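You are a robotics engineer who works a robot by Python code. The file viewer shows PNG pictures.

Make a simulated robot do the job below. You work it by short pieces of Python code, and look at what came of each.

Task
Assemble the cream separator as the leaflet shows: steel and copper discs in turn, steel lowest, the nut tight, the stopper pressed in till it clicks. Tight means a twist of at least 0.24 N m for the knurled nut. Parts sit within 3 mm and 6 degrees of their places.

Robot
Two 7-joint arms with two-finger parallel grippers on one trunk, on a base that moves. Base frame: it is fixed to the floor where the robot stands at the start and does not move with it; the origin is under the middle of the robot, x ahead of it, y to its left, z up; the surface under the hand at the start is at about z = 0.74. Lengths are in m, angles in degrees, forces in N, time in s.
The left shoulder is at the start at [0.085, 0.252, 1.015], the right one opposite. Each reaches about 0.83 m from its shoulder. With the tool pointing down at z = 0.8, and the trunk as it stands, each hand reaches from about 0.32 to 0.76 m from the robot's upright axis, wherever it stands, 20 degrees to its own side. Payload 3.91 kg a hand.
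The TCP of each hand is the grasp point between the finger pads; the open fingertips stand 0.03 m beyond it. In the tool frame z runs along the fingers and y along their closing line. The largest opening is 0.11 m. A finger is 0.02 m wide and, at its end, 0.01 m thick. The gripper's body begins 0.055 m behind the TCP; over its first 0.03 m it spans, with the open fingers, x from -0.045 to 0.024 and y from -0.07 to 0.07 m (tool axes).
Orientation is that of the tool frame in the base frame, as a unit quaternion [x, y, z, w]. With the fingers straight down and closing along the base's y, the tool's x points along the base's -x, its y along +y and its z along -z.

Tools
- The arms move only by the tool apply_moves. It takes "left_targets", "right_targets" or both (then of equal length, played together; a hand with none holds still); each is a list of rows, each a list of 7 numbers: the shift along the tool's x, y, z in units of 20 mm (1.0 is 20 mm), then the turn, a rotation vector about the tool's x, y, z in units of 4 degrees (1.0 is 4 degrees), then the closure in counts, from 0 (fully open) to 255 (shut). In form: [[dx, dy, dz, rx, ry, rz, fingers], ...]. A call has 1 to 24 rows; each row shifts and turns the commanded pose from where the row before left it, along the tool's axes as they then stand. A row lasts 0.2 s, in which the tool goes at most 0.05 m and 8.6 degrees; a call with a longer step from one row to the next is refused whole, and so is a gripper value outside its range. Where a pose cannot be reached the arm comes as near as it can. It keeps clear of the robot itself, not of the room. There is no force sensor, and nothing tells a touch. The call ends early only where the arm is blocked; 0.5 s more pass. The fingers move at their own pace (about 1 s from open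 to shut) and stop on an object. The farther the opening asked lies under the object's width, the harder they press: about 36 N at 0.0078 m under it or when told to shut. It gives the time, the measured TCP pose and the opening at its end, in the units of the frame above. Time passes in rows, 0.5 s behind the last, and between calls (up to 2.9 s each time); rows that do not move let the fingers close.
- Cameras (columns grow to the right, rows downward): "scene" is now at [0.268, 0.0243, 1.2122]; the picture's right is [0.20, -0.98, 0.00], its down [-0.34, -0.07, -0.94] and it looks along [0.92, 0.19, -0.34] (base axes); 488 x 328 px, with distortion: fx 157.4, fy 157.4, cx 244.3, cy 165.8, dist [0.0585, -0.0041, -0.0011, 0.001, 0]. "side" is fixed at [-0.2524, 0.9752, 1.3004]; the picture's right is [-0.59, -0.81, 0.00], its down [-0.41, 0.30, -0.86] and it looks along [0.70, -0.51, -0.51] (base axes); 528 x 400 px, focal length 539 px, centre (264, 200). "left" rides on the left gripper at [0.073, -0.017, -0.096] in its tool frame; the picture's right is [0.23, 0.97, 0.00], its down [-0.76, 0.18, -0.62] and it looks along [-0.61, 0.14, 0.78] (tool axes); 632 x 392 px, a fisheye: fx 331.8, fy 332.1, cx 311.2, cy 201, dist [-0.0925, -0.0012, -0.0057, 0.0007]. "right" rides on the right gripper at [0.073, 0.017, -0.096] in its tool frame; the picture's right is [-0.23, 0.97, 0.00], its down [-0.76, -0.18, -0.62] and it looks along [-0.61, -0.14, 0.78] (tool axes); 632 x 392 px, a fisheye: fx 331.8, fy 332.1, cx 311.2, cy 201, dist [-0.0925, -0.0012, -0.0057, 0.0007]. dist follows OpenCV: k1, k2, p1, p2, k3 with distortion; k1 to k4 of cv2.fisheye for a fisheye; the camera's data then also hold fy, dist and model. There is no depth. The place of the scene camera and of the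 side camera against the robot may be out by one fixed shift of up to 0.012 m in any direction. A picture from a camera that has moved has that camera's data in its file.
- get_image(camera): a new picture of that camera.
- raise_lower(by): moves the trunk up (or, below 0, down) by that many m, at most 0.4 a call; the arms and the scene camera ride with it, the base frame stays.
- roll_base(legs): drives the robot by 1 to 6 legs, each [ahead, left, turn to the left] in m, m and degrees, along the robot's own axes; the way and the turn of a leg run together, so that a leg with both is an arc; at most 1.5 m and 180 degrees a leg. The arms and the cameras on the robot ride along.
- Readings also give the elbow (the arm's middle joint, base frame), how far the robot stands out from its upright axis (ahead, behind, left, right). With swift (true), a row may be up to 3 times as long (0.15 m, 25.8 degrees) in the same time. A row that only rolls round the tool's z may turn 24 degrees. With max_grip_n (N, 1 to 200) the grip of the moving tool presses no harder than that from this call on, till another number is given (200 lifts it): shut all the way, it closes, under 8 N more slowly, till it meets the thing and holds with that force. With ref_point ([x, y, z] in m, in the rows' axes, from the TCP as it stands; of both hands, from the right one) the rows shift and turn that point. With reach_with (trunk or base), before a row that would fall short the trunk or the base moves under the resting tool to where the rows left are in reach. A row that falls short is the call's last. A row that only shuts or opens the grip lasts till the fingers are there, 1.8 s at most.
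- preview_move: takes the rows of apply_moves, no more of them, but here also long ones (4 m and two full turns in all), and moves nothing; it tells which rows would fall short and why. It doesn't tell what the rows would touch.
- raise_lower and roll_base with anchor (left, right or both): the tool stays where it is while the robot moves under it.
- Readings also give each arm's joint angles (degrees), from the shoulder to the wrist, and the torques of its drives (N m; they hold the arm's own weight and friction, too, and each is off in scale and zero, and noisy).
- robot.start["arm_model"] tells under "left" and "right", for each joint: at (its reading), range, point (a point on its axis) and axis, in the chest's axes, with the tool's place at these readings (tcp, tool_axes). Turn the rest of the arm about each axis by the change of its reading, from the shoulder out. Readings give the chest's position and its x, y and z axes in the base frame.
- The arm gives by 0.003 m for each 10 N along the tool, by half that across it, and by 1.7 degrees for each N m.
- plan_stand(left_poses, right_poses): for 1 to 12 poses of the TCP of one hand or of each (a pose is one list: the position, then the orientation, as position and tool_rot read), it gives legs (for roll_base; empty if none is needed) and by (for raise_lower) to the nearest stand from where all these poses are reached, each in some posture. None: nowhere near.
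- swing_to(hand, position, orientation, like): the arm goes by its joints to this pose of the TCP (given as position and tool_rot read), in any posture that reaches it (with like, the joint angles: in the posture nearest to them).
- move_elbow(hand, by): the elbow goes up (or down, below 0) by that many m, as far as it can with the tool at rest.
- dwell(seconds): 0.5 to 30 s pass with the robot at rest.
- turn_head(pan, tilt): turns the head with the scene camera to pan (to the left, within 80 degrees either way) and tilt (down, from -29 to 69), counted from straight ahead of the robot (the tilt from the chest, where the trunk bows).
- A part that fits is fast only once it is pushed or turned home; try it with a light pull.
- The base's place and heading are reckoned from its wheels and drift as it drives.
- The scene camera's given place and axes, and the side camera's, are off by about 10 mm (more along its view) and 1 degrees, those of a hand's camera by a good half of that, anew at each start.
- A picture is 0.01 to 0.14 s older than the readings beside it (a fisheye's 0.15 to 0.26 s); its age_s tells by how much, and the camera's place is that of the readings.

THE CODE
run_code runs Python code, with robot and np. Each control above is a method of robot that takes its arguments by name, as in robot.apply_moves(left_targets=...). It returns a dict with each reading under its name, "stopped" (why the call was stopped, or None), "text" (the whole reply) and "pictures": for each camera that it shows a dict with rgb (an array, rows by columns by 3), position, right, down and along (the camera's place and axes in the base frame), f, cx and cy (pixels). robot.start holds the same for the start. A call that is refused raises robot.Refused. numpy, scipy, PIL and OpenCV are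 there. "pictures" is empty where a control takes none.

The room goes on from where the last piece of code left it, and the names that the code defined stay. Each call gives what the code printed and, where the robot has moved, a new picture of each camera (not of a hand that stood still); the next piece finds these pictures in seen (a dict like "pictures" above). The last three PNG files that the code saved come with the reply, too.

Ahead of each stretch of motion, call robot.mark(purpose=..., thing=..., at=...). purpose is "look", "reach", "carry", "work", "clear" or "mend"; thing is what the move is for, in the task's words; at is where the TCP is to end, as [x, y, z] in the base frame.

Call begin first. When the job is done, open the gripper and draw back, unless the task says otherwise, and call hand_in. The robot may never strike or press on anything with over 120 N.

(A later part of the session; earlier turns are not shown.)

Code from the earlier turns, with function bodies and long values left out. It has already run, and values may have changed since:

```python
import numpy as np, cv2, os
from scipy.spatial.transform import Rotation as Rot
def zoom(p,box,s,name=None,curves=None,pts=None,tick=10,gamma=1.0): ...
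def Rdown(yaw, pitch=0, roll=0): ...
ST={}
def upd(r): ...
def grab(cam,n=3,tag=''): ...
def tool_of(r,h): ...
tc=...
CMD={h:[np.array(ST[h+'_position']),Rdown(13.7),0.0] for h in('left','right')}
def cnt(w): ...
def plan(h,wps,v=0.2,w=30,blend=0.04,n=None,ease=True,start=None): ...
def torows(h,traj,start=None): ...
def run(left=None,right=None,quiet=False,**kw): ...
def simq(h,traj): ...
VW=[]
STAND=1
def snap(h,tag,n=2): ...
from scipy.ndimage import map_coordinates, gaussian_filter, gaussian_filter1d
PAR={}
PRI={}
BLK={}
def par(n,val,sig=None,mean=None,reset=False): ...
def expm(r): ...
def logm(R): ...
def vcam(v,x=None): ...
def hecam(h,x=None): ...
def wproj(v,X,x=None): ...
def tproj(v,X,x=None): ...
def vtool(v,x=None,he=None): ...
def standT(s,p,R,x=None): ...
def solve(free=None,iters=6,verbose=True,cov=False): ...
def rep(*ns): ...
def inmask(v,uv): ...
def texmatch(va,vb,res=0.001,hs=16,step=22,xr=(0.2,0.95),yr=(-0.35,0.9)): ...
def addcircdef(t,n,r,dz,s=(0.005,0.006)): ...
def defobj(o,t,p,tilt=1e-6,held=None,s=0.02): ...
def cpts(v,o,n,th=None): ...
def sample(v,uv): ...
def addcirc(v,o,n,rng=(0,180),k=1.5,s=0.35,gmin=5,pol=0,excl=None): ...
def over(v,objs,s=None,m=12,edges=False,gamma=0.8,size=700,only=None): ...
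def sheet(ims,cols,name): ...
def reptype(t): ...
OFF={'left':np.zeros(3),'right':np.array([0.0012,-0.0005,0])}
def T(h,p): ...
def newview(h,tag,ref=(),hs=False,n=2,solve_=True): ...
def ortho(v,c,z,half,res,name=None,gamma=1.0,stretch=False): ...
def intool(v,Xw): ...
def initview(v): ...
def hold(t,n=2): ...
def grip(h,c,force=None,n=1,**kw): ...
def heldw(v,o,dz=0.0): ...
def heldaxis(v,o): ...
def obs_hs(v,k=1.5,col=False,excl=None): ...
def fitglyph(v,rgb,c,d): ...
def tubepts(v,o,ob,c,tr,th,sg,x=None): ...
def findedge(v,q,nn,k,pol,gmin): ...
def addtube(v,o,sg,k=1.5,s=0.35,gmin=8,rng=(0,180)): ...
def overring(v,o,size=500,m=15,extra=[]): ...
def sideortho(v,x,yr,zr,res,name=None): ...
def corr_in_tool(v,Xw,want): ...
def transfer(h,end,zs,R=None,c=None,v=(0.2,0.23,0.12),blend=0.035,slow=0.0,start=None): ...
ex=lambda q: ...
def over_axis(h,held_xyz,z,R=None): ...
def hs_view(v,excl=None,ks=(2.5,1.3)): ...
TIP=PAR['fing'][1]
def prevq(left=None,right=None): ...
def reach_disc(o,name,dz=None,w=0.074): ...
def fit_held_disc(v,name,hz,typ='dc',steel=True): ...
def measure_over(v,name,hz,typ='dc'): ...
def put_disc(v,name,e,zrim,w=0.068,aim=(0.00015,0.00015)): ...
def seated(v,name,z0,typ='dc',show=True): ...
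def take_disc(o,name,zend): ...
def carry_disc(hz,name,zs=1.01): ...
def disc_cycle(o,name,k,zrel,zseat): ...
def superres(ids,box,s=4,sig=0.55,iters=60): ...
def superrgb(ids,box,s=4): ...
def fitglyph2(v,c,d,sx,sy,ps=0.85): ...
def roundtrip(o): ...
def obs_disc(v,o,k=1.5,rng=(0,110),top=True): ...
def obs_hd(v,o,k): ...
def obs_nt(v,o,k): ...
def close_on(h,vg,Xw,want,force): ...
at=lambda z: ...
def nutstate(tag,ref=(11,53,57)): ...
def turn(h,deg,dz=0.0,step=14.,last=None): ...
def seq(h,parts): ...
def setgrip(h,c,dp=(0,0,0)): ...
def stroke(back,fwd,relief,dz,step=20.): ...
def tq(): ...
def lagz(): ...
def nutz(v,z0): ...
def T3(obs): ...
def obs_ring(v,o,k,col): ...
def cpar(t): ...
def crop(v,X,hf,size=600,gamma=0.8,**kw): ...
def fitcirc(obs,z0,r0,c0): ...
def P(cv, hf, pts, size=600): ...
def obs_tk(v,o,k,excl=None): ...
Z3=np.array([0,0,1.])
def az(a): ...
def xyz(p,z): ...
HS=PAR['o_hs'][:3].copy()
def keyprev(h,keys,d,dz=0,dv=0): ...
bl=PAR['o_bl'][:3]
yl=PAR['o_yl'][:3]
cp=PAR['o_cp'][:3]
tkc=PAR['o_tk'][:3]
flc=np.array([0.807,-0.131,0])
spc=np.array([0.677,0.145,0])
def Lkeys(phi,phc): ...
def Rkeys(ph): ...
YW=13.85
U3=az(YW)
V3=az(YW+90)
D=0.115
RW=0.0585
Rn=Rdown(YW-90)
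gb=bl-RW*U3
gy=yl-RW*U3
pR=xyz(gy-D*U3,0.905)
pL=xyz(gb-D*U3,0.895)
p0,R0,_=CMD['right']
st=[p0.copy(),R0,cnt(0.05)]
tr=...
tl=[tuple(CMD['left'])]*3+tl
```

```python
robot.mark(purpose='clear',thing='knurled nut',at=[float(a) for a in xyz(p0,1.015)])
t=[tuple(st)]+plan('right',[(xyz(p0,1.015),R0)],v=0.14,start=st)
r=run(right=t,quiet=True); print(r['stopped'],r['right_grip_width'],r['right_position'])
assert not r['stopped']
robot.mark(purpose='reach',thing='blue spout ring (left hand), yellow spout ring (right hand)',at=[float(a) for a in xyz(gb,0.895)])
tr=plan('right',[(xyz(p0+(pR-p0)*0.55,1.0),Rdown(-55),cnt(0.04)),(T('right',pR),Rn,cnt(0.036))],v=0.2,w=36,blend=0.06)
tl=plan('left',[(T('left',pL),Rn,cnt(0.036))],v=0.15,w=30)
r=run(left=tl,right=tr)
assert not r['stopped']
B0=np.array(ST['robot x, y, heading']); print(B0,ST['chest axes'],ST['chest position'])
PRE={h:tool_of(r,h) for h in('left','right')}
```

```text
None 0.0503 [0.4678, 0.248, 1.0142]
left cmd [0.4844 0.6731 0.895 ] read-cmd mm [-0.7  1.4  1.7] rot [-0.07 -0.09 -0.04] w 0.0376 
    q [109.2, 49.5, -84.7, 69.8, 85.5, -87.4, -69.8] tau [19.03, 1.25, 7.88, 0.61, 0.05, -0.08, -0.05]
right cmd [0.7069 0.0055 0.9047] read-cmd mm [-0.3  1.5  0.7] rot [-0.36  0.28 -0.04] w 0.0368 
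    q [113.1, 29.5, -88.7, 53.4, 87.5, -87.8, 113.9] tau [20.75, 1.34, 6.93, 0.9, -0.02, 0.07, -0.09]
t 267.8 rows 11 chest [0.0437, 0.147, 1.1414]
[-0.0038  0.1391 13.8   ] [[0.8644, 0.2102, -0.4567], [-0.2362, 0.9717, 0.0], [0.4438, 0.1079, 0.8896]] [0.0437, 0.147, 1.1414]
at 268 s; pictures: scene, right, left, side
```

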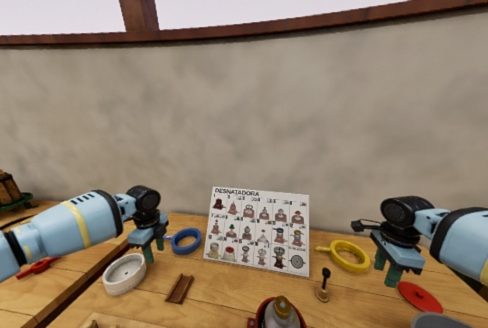

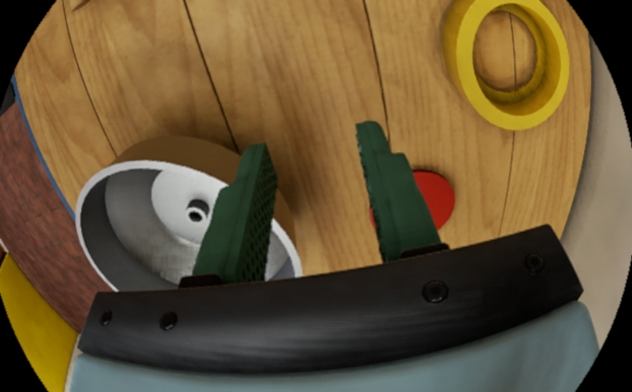

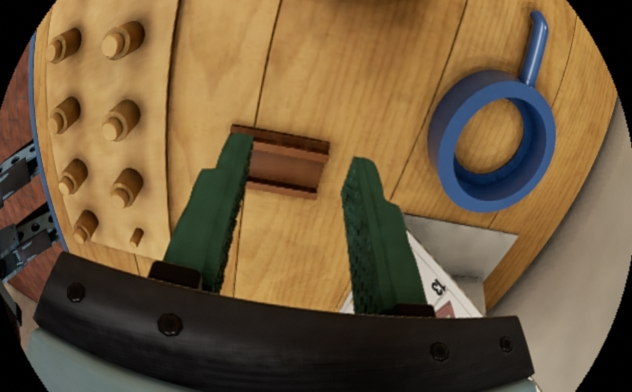

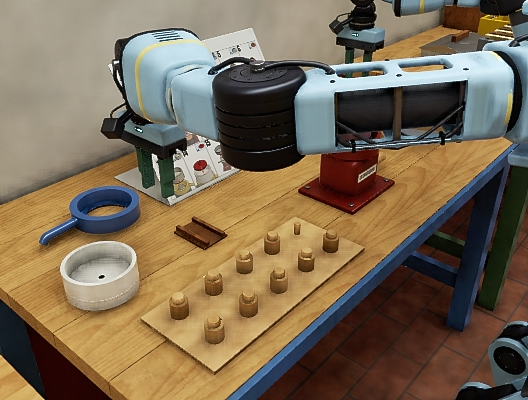

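```python
r=upd(robot.get_image(camera='left'))
vl2=newview('left','L10',[3,14,16,51]); vr2=newview('right','R10',[1,15,52,53])
for n in('bo','hi'): PAR['c_yl_'+n]=PAR['c_bl_'+n].copy()
sheet([over(vl2,['bl'],size=600),over(vr2,['yl'],size=600),over(vr2,['tk'],size=600)],3,'a.png')
print([k for k in BLK if k[0]=='ci' and k[2] in('bl','yl','cp')])
```

```text
view 67 L10
matches [12, 30, 7, 36] tool [0.4834 0.6737 0.8963] true-cmd mm [-1.   0.5  1.3] rot [-0.17 -0.17 -0.1 ]
view 68 R10
matches [36, 28, 21, 39] tool [0.7065 0.0066 0.9063] true-cmd mm [-0.3  1.   1.6] rot [-0.29  0.33 -0.19]
[('ci', 14, 'bl', 'to'), ('ci', 14, 'bl', 'ti'), ('ci', 14, 'bl', 'bo'), ('ci', 14, 'bl', 'hi'), ('ci', 51, 'bl', 'to'), ('ci', 51, 'bl', 'ti'), ('ci', 51, 'bl', 'bo'), ('ci', 51, 'bl', 'hi'), ('ci', 0, 'bl', 'to'), ('ci', 0, 'bl', 'ti'), ('ci', 0, 'bl', 'bo'), ('ci', 0, 'bl', 'hi'), ('ci', 2, 'bl', 'to'), ('ci', 2, 'bl', 'ti'), ('ci', 2, 'bl', 'bo'), ('ci', 2, 'bl', 'hi'), ('ci', 53, 'yl', 'to'), ('ci', 53, 'yl', 'ti'), ('ci', 53, 'yl', 'bo'), ('ci', 55, 'yl', 'to'), ('ci', 55, 'yl', 'ti'), ('ci', 55, 'yl', 'bo'), ('ci', 11, 'yl', 'to'), ('ci', 11, 'yl', 'ti'), ('ci', 11, 'yl', 'bo'), ('ci', 60, 'yl', 'to'), ('ci', 60, 'yl', 'ti'), ('ci', 60, 'yl', 'bo'), ('ci', 4, 'yl', 'bo'), ('ci', 14, 'cp', 'to'), ('ci', 14, 'cp', 'ti'), ('ci', 14, 'cp', 'bo'), ('ci', 3, 'cp', 'to'), ('ci', 3, 'cp', 'ti'), ('ci', 3, 'cp', 'bo'), ('ci', 0, 'cp', 'to'), ('ci', 0, 'cp', 'ti'), ('ci', 0, 'cp', 'bo'), ('ci', 2, 'cp', 'to'), ('ci', 2, 'cp', 'ti'), ('ci', 2, 'cp', 'bo'), ('ci', 16, 'cp', 'to'), ('ci', 16, 'cp', 'ti'), ('ci', 16, 'cp', 'bo'), ('ci', 51, 'cp', 'to'), ('ci', 51, 'cp', 'ti'), ('ci', 51, 'cp', 'bo')]
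at 268 s; pictures: a.png
```

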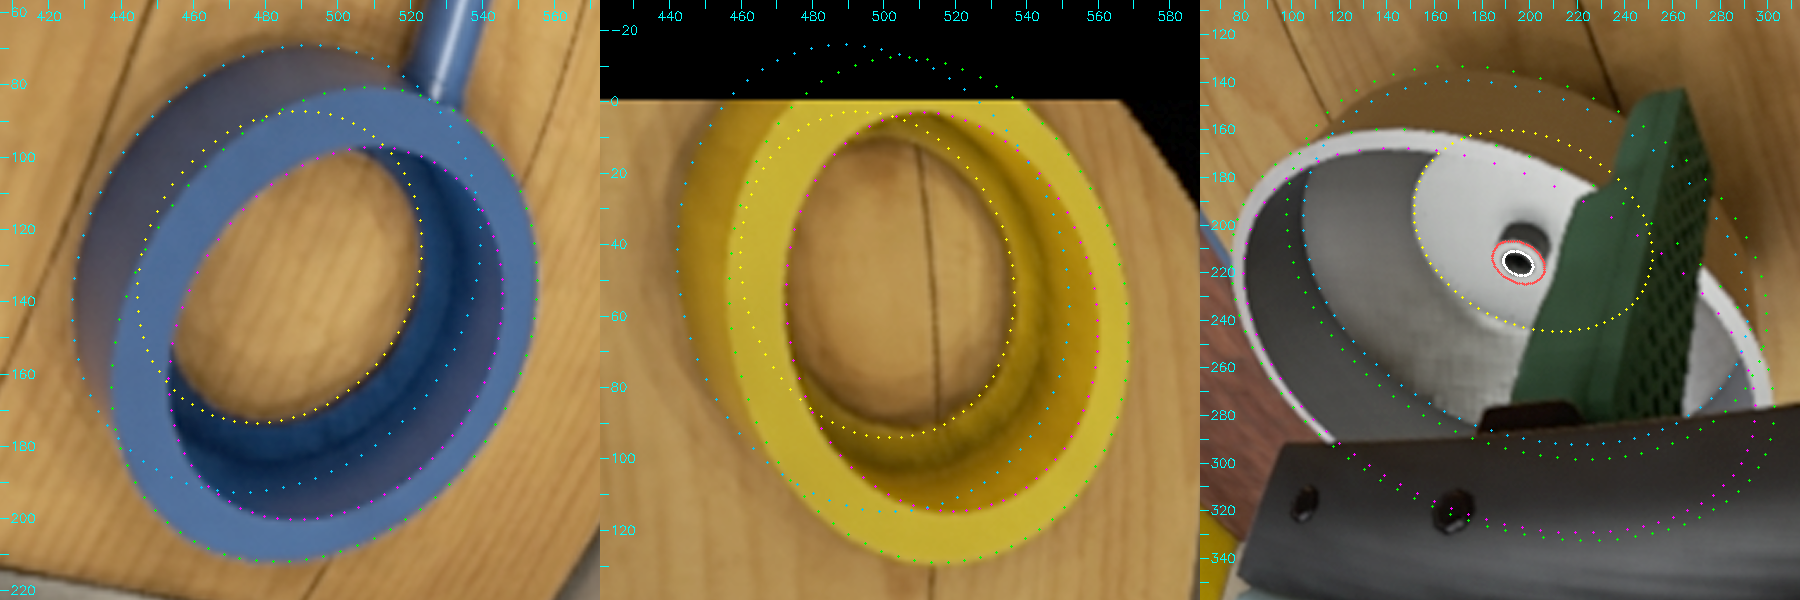

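```python
BLUEV=np.array([-0.25,0.0,0.9]); 
def obs_bl(v,o,k,excl=None,bo=True):
    m=[addcirc(v,o,'to',(100,180),k,pol=(1,0.3,-1),excl=excl,gmin=6),addcirc(v,o,'ti',(0,180),k,excl=excl,gmin=5)]
    if bo: m.append(addcirc(v,o,'bo',(0,65),k,pol=(1,0.6,-0.3),excl=excl))
    return m
def obs_yl(v,o,k,excl=None):
    return [addcirc(v,o,'to',(0,180),k,pol=(-0.6,-1,0),excl=excl,gmin=5),addcirc(v,o,'ti',(0,180),k,pol=(0.6,1,0),excl=excl,gmin=5)]
for i in (53,55,11,60,4): BLK.pop(('ci',i,'yl','bo'),None)
for k in(2,1.2):
    m=[obs_bl(vl2,'bl',k),obs_yl(vr2,'yl',k),obs_tk(vr2,'tk',k)]
    solve(free=['o_bl','o_yl','o_tk','v67','v68']+cpar('bl')+['c_yl_to','c_yl_ti']+cpar('tk'),verbose=False)
print(m); rep('o_bl','o_yl','o_tk','c_bl_to','c_bl_ti','c_yl_to','c_yl_ti'); reptype('tk')
robot.mark(purpose='reach',thing='blue spout ring',at=[float(a) for a in xyz(gb,0.895)])
r=upd(robot.roll_base(legs=[[D,0,0]])); print(r['stopped']); print(r['text'])
B1=np.array(ST['robot x, y, heading']); print(B0,B1)
```

```text
[[53, 100, 43], [86, 103], [54, 11, 10, 19, 12, 5]]
o_bl [652.32 715.65 775.94  -0.    -0.  ] +- [0.15 0.08 0.3  0.   0.  ]
o_yl [874.5   47.8  776.32  -0.    -0.  ] +- [0.35 0.13 0.34 0.   0.  ]
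o_tk [ 588.52 -130.16  834.73   -0.     -0.  ] +- [0.06 0.08 0.09 0.   0.  ]
c_bl_to [65.85  0.  ] +- [0.27 0.  ]
c_bl_ti [51.69  0.09] +- [0.09 0.31]
c_yl_to [65.84  0.  ] +- [0.16 0.  ]
c_yl_ti [51.61 -0.08] +- [0.14 0.17]
c_tk_to [109.97   0.  ] +- [0.07 0.  ]
c_tk_ti [103.71  -0.46] +- [0.24 0.22]
c_tk_kn [ 98.74 -48.78] +- [0.28 0.27]
c_tk_fl [ 56.25 -84.96] +- [0.22 0.27]
c_tk_bo [ 11.89 -70.5 ] +- [0.23 0.32]
c_tk_bi [  6.74 -70.  ] +- [0.06 0.14]
c_tk_ko [106. -45.] +- [4.99 5.99]
None
t: 269.5
left_position: [0.5942, 0.7017, 0.8957]
left_tool_rot: [0.618, 0.787, 0.001, 0.002]
left_grip_width: 0.0357
left_joint angles: [109.1, 49.6, -84.6, 70.0, 85.5, -87.2, -69.7]
left_joint torques: [18.72, 1.04, 7.77, 0.77, 0.04, -0.04, -0.02]
left_elbow: [0.285, 0.71, 1.1016]
right_position: [0.8179, 0.0346, 0.9063]
right_tool_rot: [0.617, 0.787, -0.002, 0.0]
right_grip_width: 0.0368
right_joint angles: [113.1, 29.9, -88.7, 54.1, 87.4, -87.5, 114.2]
right_joint torques: [20.85, 0.24, 6.73, 0.45, 0.02, 0.16, -0.05]
right_elbow: [0.5559, -0.1301, 1.1104]
trunk travel left (down, up): [-0.396, 0.118]
robot x, y, heading: [0.1094, 0.1663, 13.8]
stands out: [0.715, 0.293, 0.552, 0.456]
chest position: [0.1536, 0.1741, 1.1424]
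chest axes: [[0.8645, 0.2107, -0.4563], [-0.2368, 0.9716, 0.0], [0.4433, 0.108, 0.8898]]
head pan, tilt: [11.8, 20.0]
[-0.0038  0.1391 13.8   ] [ 0.1094  0.1663 13.8   ]
at 270 s; pictures: scene, right, left, side
```

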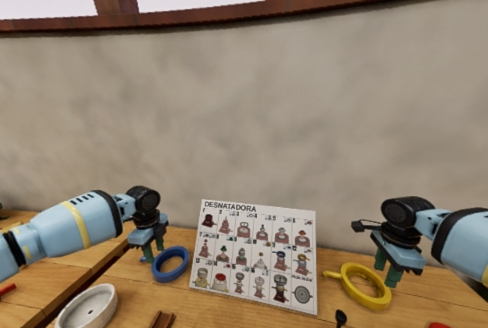

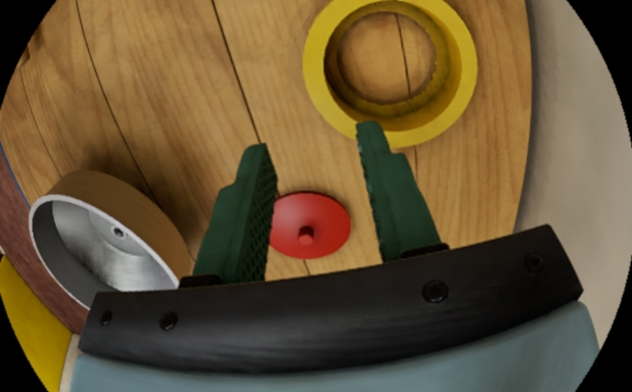

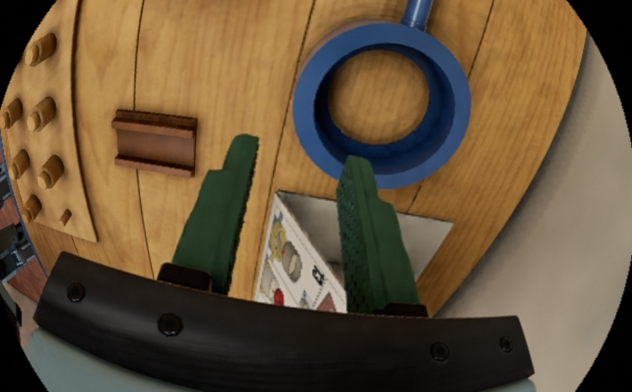

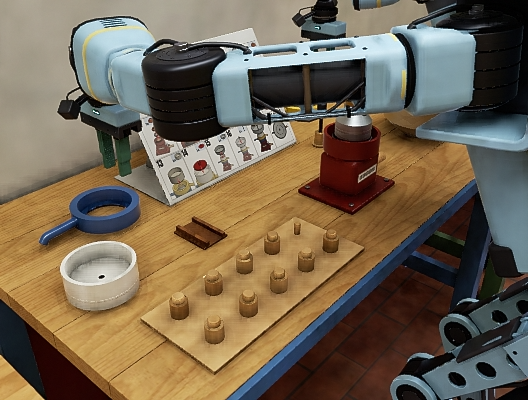

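```python
sh=np.array([0.111,0.0273,0])
for h in('left','right'): CMD[h][0]=CMD[h][0]+sh
par('st2',np.zeros(3),np.array([.005,.005,.006])); STAND=2
def W2B(p):
    x=PAR['st%d'%STAND]; c=np.array([0.464,0.242,0]); return expm([0,0,x[2]]).T@(np.asarray(p,float)-c-np.array([x[0],x[1],0]))+c
def B2W(p): return standT(STAND,np.asarray(p,float),np.eye(3))[0]
def T(h,p): return W2B(p)-OFF[h]
def RB(R): return Rot.from_rotvec([0,0,-PAR['st%d'%STAND][2]])*R
def newview(h,tag,ref=(),hs=False,n=2,extra=(),excl=None):
    upd(robot.get_image(camera=h)); v=snap(h,tag,n); initview(v); v['cmdR']=CMD[h][1]; fr=['v%d'%v['id']]+list(extra); m=[]
    for k in range(3 if extra else 2):
        m=[texmatch(VW[a],v) for a in ref]; solve(free=fr,verbose=False)
    if hs:
        for k in(2.5,1.3):
            m2=obs_hs(v,k,hs=='col',excl=excl); solve(free=fr,verbose=False)
        m.append(m2)
    print('matches',m,end=' '); tc(v); return v
def tc(v):
    p,R=vtool(v); print('tool',np.round(p,4),'true-cmd mm',np.round((W2B(p)-v['cmd'])*1000,1),'read-cmd',np.round((v['tp']-v['cmd'])*1000,1),'rot',np.round(np.degrees(logm(RB(Rot.from_matrix(R)).as_matrix()@v['cmdR'].as_matrix().T)),2))
vl3=newview('left','L11',[67,14,51],extra=['st2']); vr3=newview('right','R11',[68,15,53],extra=['st2'])
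for k in(2,1.2):
    m=[obs_bl(vl3,'bl',k),obs_yl(vr3,'yl',k),obs_tk(vr3,'tk',k)]
    solve(free=['o_bl','o_yl','o_tk','v67','v68','v69','v70','st2']+cpar('bl')+['c_yl_to','c_yl_ti']+cpar('tk'),verbose=False)
print(m); rep('st2','o_bl','o_yl','o_tk','c_bl_to','c_bl_ti','c_yl_to','c_yl_ti'); tc(vl3); tc(vr3)
sheet([over(vl3,['bl'],size=600),over(vr3,['yl'],size=600),over(vr3,['fl'],size=600)],3,'a.png')
ims=[ortho(VW[i],PAR['o_bl'][:2]+0.05*V3[:2],0.76,0.12,0.0004) for i in(67,51,0)]+[ortho(VW[i],PAR['o_yl'][:2]+0.05*V3[:2],0.76,0.12,0.0004) for i in(53,60,4)]
sheet(ims,3,'b.png')
```

```text
view 69 L11
matches [18, 15, 19] tool [0.5937 0.7004 0.8954] true-cmd mm [-1.6  1.   0.4] read-cmd [-1.6  1.   1.2] rot [-0.19 -0.27 -0.06]
view 70 R11
matches [48, 19, 41] tool [0.8165 0.0331 0.9051] true-cmd mm [-0.2  1.6  0.4] read-cmd [0.2 1.6 1.2] rot [-0.19  0.05 -0.05]
[[39, 108, 25], [80, 101], [70, 25, 11, 27, 16, 0]]
st2 [-0.89 -0.87 -1.42] +- [0.65 0.68 0.94]
o_bl [652.15 715.57 776.05  -0.    -0.  ] +- [0.11 0.06 0.24 0.   0.  ]
o_yl [874.39  47.9  776.37  -0.    -0.  ] +- [0.18 0.1  0.21 0.   0.  ]
o_tk [ 588.54 -130.2   834.71   -0.     -0.  ] +- [0.06 0.07 0.08 0.   0.  ]
c_bl_to [65.9  0. ] +- [0.2 0. ]
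c_bl_ti [51.67  0.16] +- [0.07 0.25]
c_yl_to [65.9  0. ] +- [0.11 0.  ]
c_yl_ti [51.64 -0.03] +- [0.1  0.16]
tool [0.5938 0.7004 0.8953] true-cmd mm [-1.3  1.   0.3] read-cmd [-1.6  1.   1.2] rot [-0.18 -0.22 -0.02]
tool [0.8166 0.033  0.9051] true-cmd mm [-0.1  1.6  0.4] read-cmd [0.2 1.6 1.2] rot [-0.19  0.07 -0.06]
at 270 s; pictures: a.png, b.png
```

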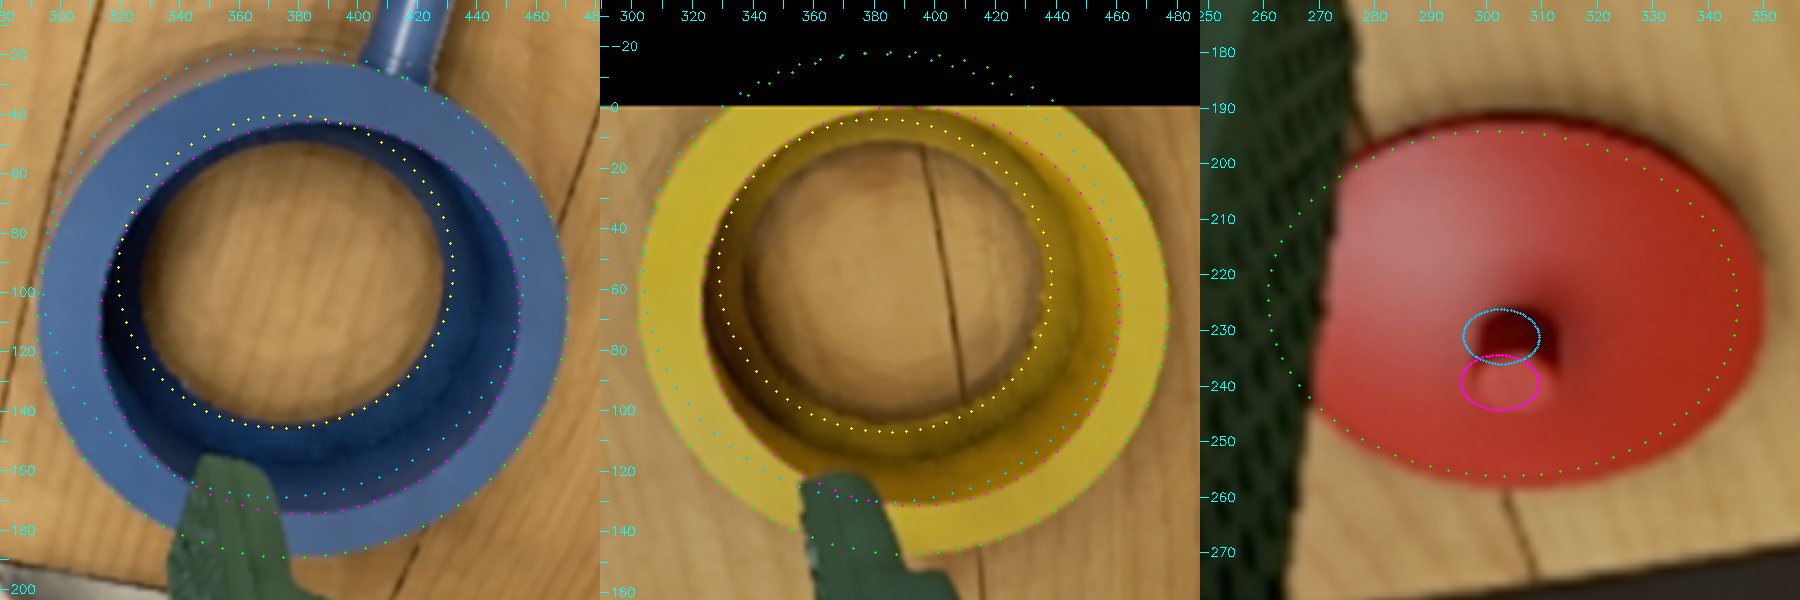

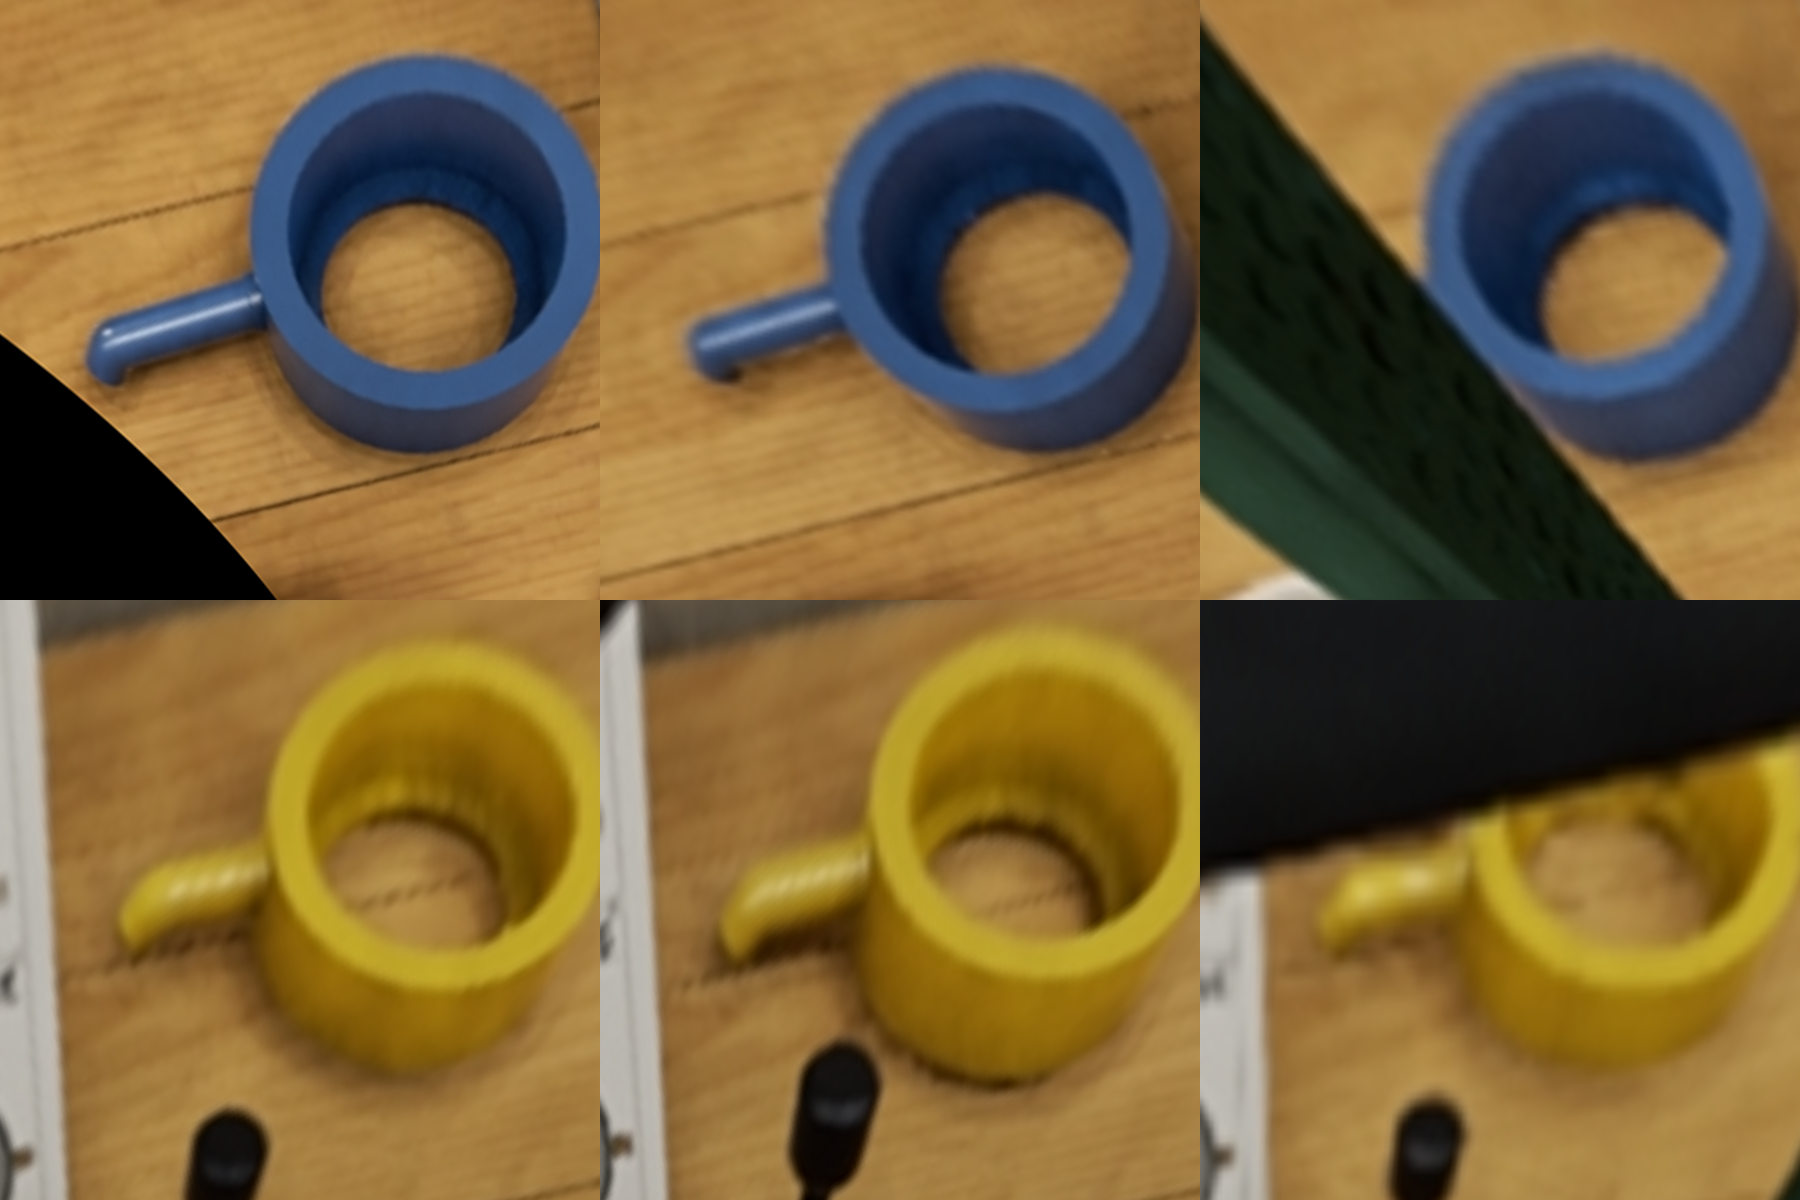

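```python
from scipy.optimize import least_squares
def cyl_sil(v,A,Bp,rho,ts,held=False):
    # silhouette points of a cylinder A->Bp, both sides
    o=hecam(v['hand'])[0] if held else vcam(v)[0]; a=(Bp-A)/np.linalg.norm(Bp-A); X=A+ts[:,None]*(Bp-A); d=X-o; n=np.cross(a,d); n/=np.linalg.norm(n,axis=1,keepdims=True)
    pr=(lambda Y:tproj(v,Y)) if held else (lambda Y:wproj(v,Y))
    return pr(X+rho*n),pr(X-rho*n),pr(X)
def edge_off(v,q,nn,k,pol):
    off=np.arange(-k-1.5,k+1.51,0.25); t=np.stack([-nn[:,1],nn[:,0]],1)
    prof=np.mean([sample(v,q[:,None]+nn[:,None]*off[None,:,None]+t[:,None]*e) for e in(-1,0,1)],0)
    gr=gaussian_filter1d(prof,2.0,axis=1,order=1,mode='nearest')*4; G=np.clip(gr@(np.array(pol)/np.linalg.norm(pol)),0,None)
    G=G*(abs(off)<=k)[None]; j=np.clip(G.argmax(1),1,len(off)-2); i=np.arange(len(q))
    den=G[i,j-1]-2*G[i,j]+G[i,j+1]; d=off[j]+0.125*(G[i,j-1]-G[i,j+1])/np.where(abs(den)<1e-9,-1,den)
    return q+nn*np.clip(d,-k,k)[:,None],G[i,j]
def spout_pts(c,x,r0=0.072,r1=0.115): return c+r0*az(x[0])+[0,0,x[1]+x[2]*(r0-0.066)],c+r1*az(x[0])+[0,0,x[1]+x[2]*(r1-0.066)]
def fit_spout(c,ids,x0,pol,r1=0.115,ks=(4,2.5,1.5),fix=False,gmin=3):
    x=np.array(x0,float); ts=np.linspace(0,1,10)
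    for k in ks:
        O=[]
        for i in ids:
            v=VW[i]; A,Bp=spout_pts(c,x,r1=r1); s1,s2,m=cyl_sil(v,A,Bp,x[3],ts)
            for sgn,s in((0,s1),(1,s2)):
                nn=s-m; nn/=np.linalg.norm(nn,axis=1,keepdims=True); tt=np.gradient(s,axis=0); tt/=np.linalg.norm(tt,axis=1,keepdims=True); nn=nn-tt*np.sum(nn*tt,1,keepdims=True); nn/=np.linalg.norm(nn,axis=1,keepdims=True)
                uv,g=edge_off(v,s,nn,k,pol); ok=(g>gmin)&inmask(v,s)
                if ok.sum(): O.append((v,sgn,uv,nn,ok))
        def f(y):
            A,Bp=spout_pts(c,y,r1=r1); r=[np.sum((cyl_sil(v,A,Bp,y[3],ts)[sg]-uv)*nn,1)[ok] for v,sg,uv,nn,ok in O]
            return np.r_[np.concatenate(r),(y[1:]-np.array(x0[1:]))/(np.array([0.0001,0.001,0.0001]) if fix else np.array([0.005,0.1,0.002]))]
        s=least_squares(f,x,loss='soft_l1',f_scale=0.4); x=s.x
    print('spout',np.round(x,4),'rms',np.round(np.sqrt(np.mean(s.fun**2)),2),'n',len(s.fun)); return x
def show_spout(c,x,i,r1=0.115,hf=45):
    v=VW[i]; A,Bp=spout_pts(c,x,r1=r1); s1,s2,m=cyl_sil(v,A,Bp,x[3],np.linspace(0,1,10)); return crop(v,(A+Bp)/2,hf,450,curves=[s1,s2])
cb=PAR['o_bl'][:3].copy(); cy=PAR['o_yl'][:3].copy()
xb=fit_spout(cb,[67,51,69,14,2],[YW+90,-0.012,-0.08,0.0085],(1,0.3,-1))
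xy=fit_spout(cy,[53,55,60,11,4,61],[YW+90,-0.012,-0.08,0.0085],(-0.4,-1,0.6),r1=0.10,ks=(3,2,1.5))
sheet([show_spout(cb,xb,i) for i in(67,51,69,2)]+[show_spout(cy,xy,i,0.10,30) for i in(53,60,11,61)],4,'a.png')
addcircdef('bl','ht',0.041,-0.027); addcircdef('bl','lg',0.0515,-0.026); addcircdef('bl','hi',0.041,-0.030)
for key in [k for k in BLK if k[0]=='ci' and k[2]=='bl' and k[3]=='hi']: BLK.pop(key)
for k in(3,2,1.3):
    m=[addcirc(vl3,'bl','ht',(0,50),k,pol=(-1,-0.6,0))]+[addcirc(VW[i],'bl','hi',(110,180),k,pol=(-1,-0.6,0)) for i in(69,67,51,14,2)]
    solve(free=['c_bl_ht','c_bl_hi'],verbose=False)
print(m); reptype('bl')
sheet([over(VW[i],['bl'],size=600,only=['hi','ht','lg'],gamma=0.5) for i in(69,67,2)],3,'b.png')
```

```text
spout [103.453   -0.012   -0.0665   0.0078] rms 0.22 n 79
spout [95.9337 -0.0108 -0.1311  0.0074] rms 0.23 n 83
[28, 41, 31, 19, 23, 13]
c_bl_to [65.9  0. ] +- [0.2 0. ]
c_bl_ti [51.67  0.16] +- [0.07 0.25]
c_bl_bo [ 65.88 -29.55] +- [0.12 0.3 ]
c_bl_hi [ 42.91 -32.73] +- [0.22 0.31]
c_bl_ht [ 40.73 -27.77] +- [0.33 1.52]
c_bl_lg [ 51.5 -26. ] +- [ 0. -0.]
at 270 s; pictures: a.png, b.png
```

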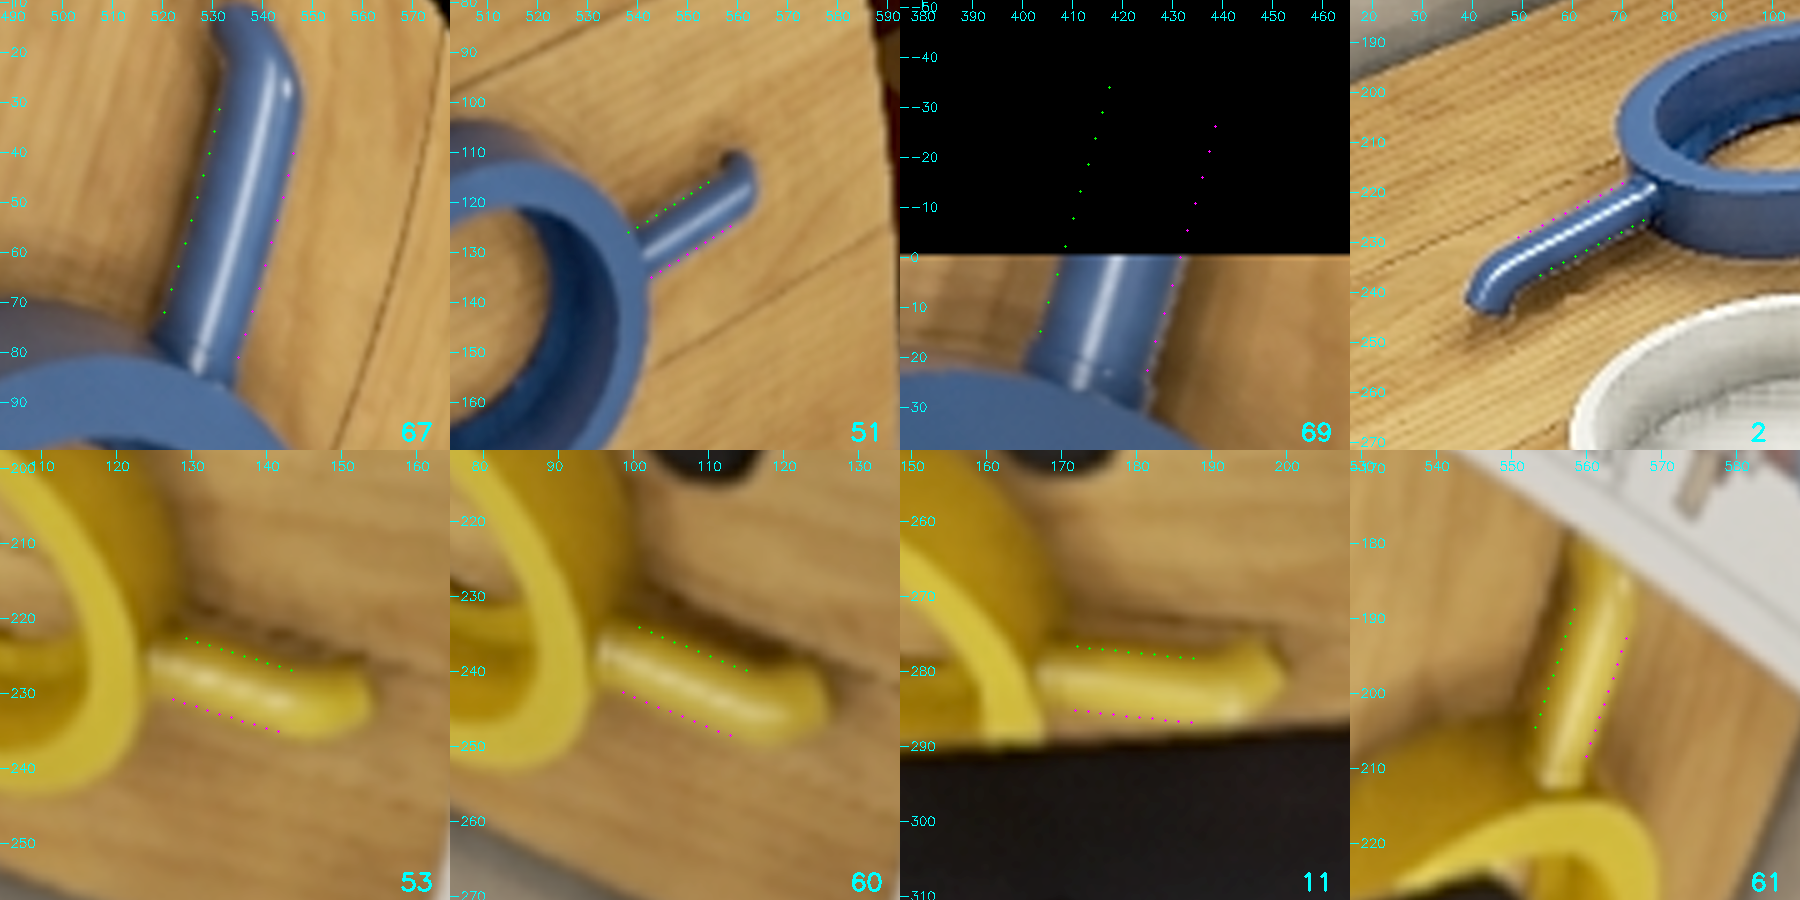

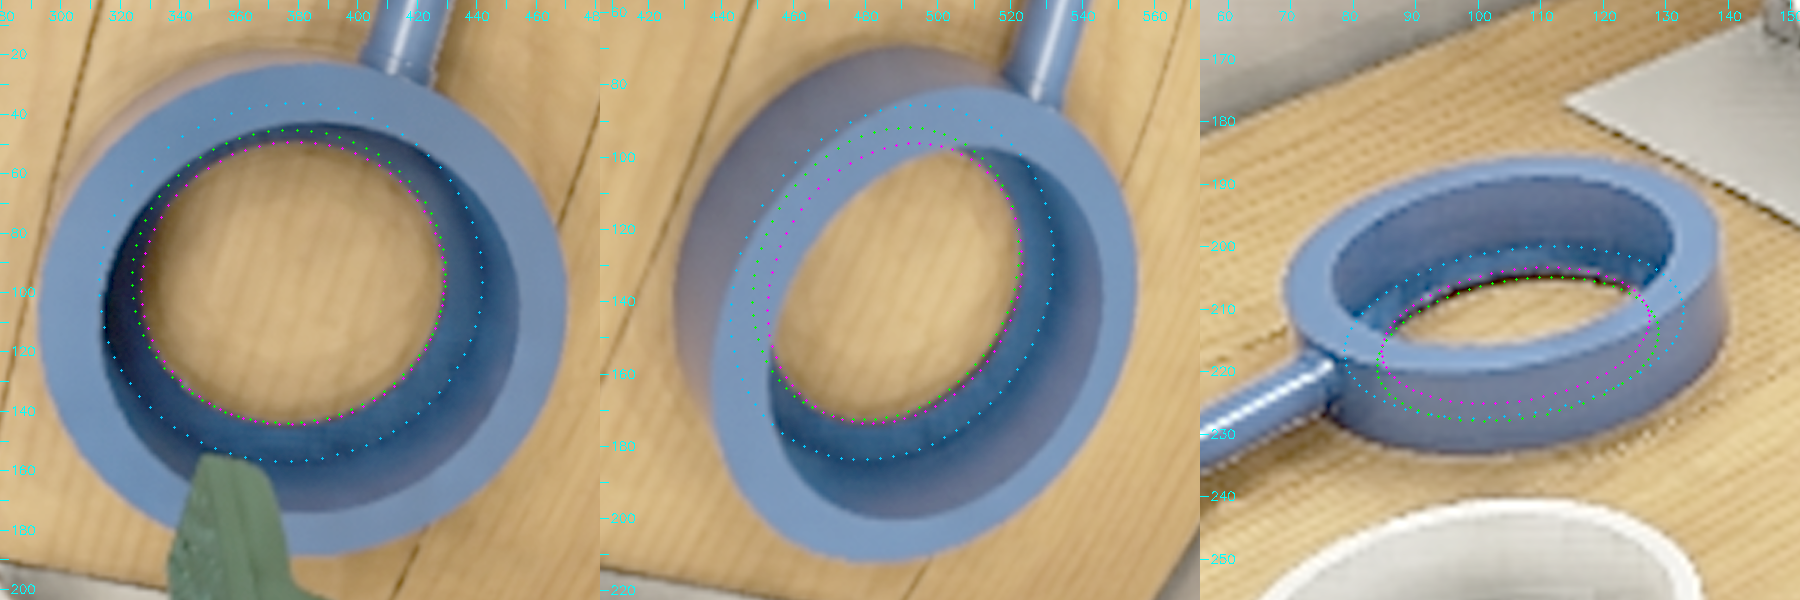

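```python
OFF['left']=np.array([-0.0012,0.001,0.0003]); OFF['right']=np.array([-0.0003,0.0014,0.0004])
RW=0.0583; DEP=0.018
gb=xyz(cb-RW*U3,cb[2]-DEP+TIP); print(gb,T('left',gb)-CMD['left'][0])
robot.mark(purpose='reach',thing='blue spout ring',at=[float(a) for a in gb])
e=T('left',gb)
t=hold(plan('left',[(e+[0,0,0.05],RB(Rn)),(e,)],v=[0.14,0.08],blend=0.002),2)
r=run(left=t); assert not r['stopped']
vg=newview('left','Gbl',[69,67])
for k in(3,1.5):
    m=obs_bl(vg,'bl',k,bo=False); solve(free=['v%d'%vg['id']],verbose=False)
print(m); tc(vg); print('centre in tool',intool(vg,cb)*1000)
sheet([over(vg,['bl'],size=700,only=['to','ti','ht'])],1,'a.png')
```

```text
[0.5955 0.7016 0.7884] [ 0.0016  0.0013 -0.1069]
left cmd [0.597  0.7017 0.7881] read-cmd mm [-1.3  0.6  1.3] rot [-0.05 -0.25 -0.21] w 0.0357 
    q [98.5, 45.2, -84.6, 62.0, 82.2, -76.6, -72.9] tau [18.86, 3.43, 7.03, 1.35, -0.01, 0.01, 0.02]
t 271.4 rows 9 chest [0.1532, 0.1751, 1.1418]
view 71 Gbl
matches [10, 11] tool [0.5954 0.7009 0.7893] true-cmd mm [-1.4  0.3  1.2] read-cmd [-1.3  0.8  1.2] rot [-0.11 -0.24 -0.06]
[34, 96]
tool [0.5954 0.701  0.7893] true-cmd mm [-1.3  0.4  1.2] read-cmd [-1.3  0.8  1.2] rot [-0.11 -0.18 -0.04]
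centre in tool [ 0.6026 58.5123 13.4016]
at 271 s; pictures: scene, left, side, a.png
```

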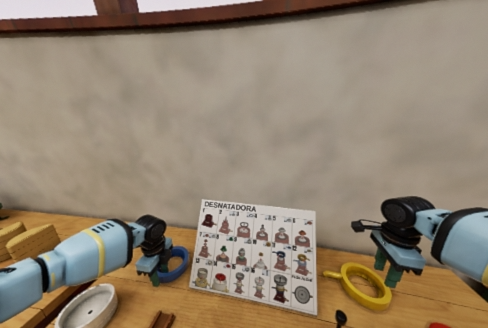

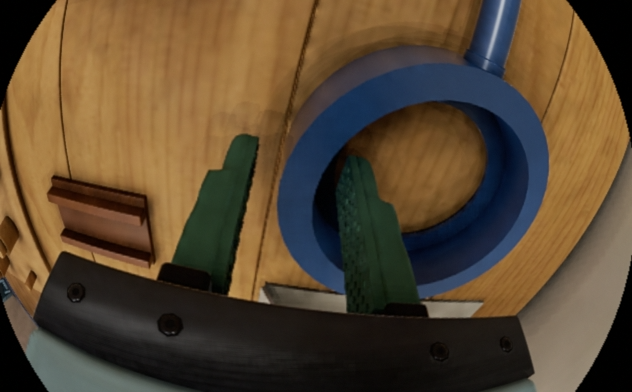

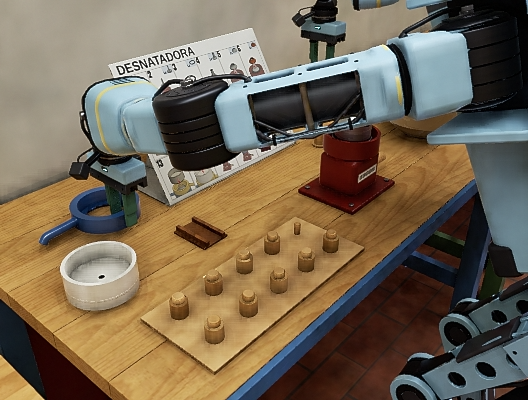

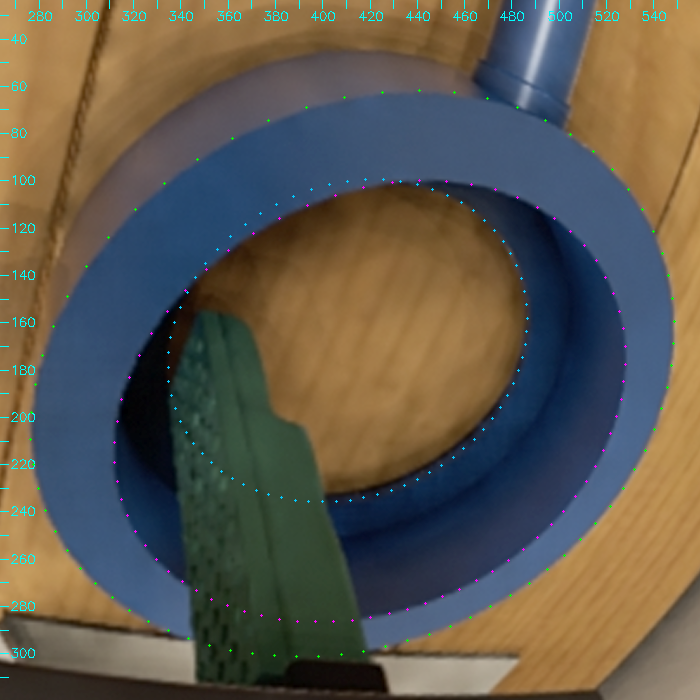

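```python
hz=intool(vg,cb)
r=grip('left',255,force=30); print('width',r['left_grip_width'])
assert 0.009<r['left_grip_width']<0.018
Rb=Rdown(YW-90+0.4); HS=PAR['o_hs'][:3].copy()
p=CMD['left'][0]; e=T('left',xyz(HS-Rb.apply(hz*[1,1,0]),0.935+0.0365+hz[2]))
robot.mark(purpose='carry',thing='blue spout ring',at=[float(a) for a in xyz(e,0.9044+hz[2])])
t=hold(plan('left',[(p+[0,0,0.07],),(xyz(p-0.13*U3-0.03*V3,0.97),),(xyz(e+0.06*V3+0.02*U3,1.02),RB(Rb)),(xyz(e,1.02),),(e,)],v=[0.12,0.2,0.22,0.13,0.08],blend=[0.035,0.07,0.03,0.012]),2)
prevq(left=t); print(len(t))
r=run(left=t); assert not r['stopped']
vc=newview('left','Cbl',[51,50,47])
defobj('blh','bl',hz,tilt=0.05,held='left',s=0.003); PRI['o_blh'][1][2]=0.001
sheet([over(vc,['blh'],size=700,only=['to','ti','ht']),over(vc,['hs','hds'],size=700)],2,'a.png')
```

```text
left cmd [0.597  0.7017 0.7881] read-cmd mm [-1.4  0.6  1.3] rot [-0.05 -0.25 -0.21] w 0.0145 
    q [98.5, 45.2, -84.6, 61.9, 82.2, -76.7, -72.9] tau [18.9, 2.95, 6.9, 0.69, 0.09, -0.04, -0.03]
t 272.6 rows 1 chest [0.1533, 0.1752, 1.1418]
width 0.0145
23
left cmd [0.413  0.2328 0.9846] read-cmd mm [-1.2  1.5  0.2] rot [-0.48 -0.06  0.21] w 0.0145 
    q [120.7, 12.5, -84.1, 123.6, 96.1, -93.2, 22.1] tau [15.7, 0.46, 8.38, -0.56, 0.07, -0.14, -0.06]
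t 277.3 rows 23 chest [0.1541, 0.175, 1.1404]
view 72 Cbl
matches [24, 12, 12] tool [0.4109 0.2335 0.9849] true-cmd mm [-1.1  1.5  0.3] read-cmd [-1.4  1.3  0.8] rot [-0.49 -0.08  0.1 ]
at 277 s; pictures: scene, left, side, a.png
```

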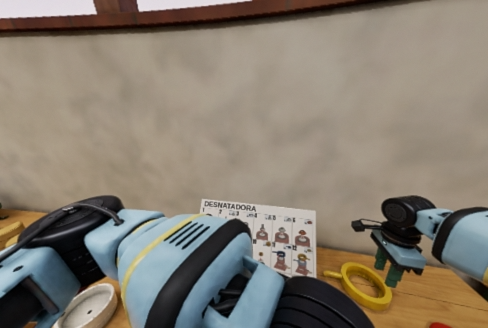

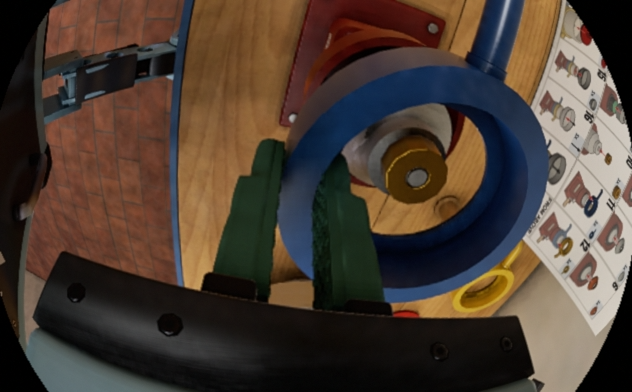

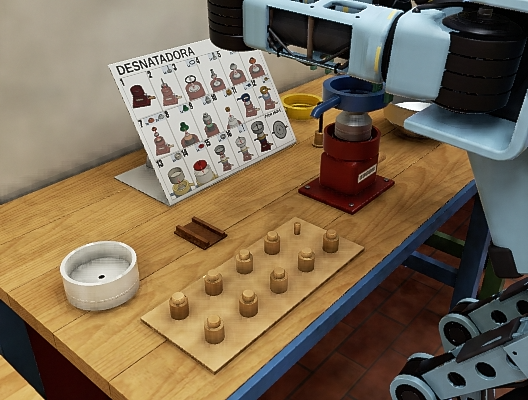

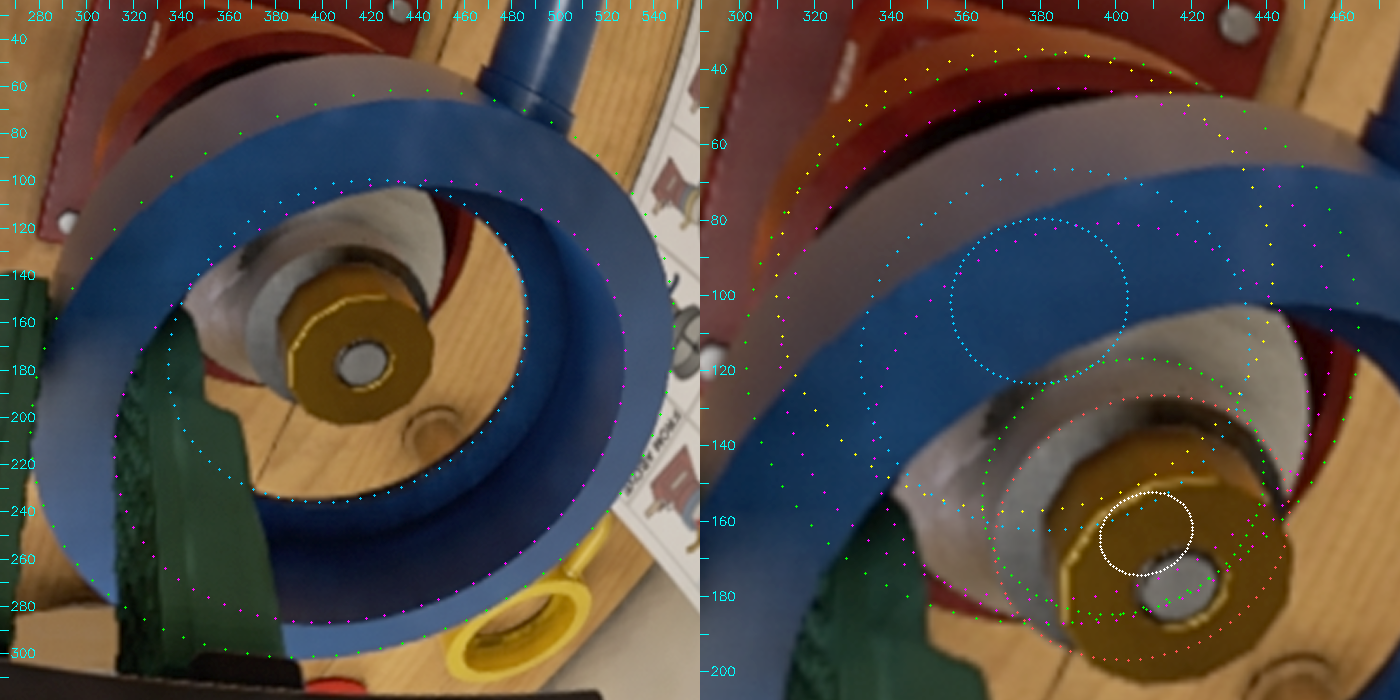

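```python
def excl_poly(*cs,grow=2):
    poly=cv2.convexHull(np.vstack(cs).astype(np.float32))
    return lambda q: np.array([cv2.pointPolygonTest(poly,(float(a),float(b)),True)>-grow for a,b in q])
for k in(4,2.5,1.3):
    m=[addcirc(vc,'blh','to',(0,180),k,gmin=5),addcirc(vc,'blh','ti',(0,180),k,gmin=4),addcirc(vc,'blh','bo',(0,55),k,gmin=5),addcirc(vc,'blh','ht',(95,180),k,pol=(-1,-0.5,0))]
    BLK.pop(('ci',vc['id'],'blh','ht'),None)
    solve(free=['o_blh'],verbose=False)
print(m); rep('o_blh')
ex=excl_poly(cpts(vc,'blh','to'),cpts(vc,'blh','bo'))
for k in(2,1.3):
    m=[addcirc(vc,'hs','ro',(0,70),k,pol=(1,0.6,0.1),excl=ex,gmin=4),addcirc(vc,'hs','ri',(0,70),k,pol=(1,0.1,0.05),excl=ex,gmin=3)]
    solve(free=['v%d'%vc['id']],verbose=False)
print(m); tc(vc)
def rel(v,o,dz=0): 
    a=heldaxis(v,o); return np.round((heldw(v,o,dz)-xyz(HS,0))*1000,1),np.round(np.degrees(a[:2]),2)
print('top',rel(vc,'blh'),'spigot',rel(vc,'blh',-0.036))
s=[over(vc,['blh'],size=700,only=['to','ti','bo'],edges=True),over(vc,['blh'],size=700,only=['to','ti','bo'])]
sd=grab('side',3); s.append(cv2.resize(zoom(sd,(300,60,400,160),7),(700,700)))
sheet(s,3,'a.png')
```

```text
[90, 77, 28, 11]
o_blh [-0.32 58.56 13.01  4.07  2.71] +- [0.06 0.07 0.11 2.23 2.06]
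[28, 21]
tool [0.4103 0.2337 0.9847] true-cmd mm [-1.8  1.6  0.1] read-cmd [-1.4  1.3  0.8] rot [-0.54 -0.21  0.12]
top (array([ -0.3,  -0.2, 971.8]), array([0.05, 0.44])) spigot (array([ -0.3,  -0.5, 935.8]), array([0.05, 0.44]))
at 277 s; pictures: none, as the robot has not moved
```

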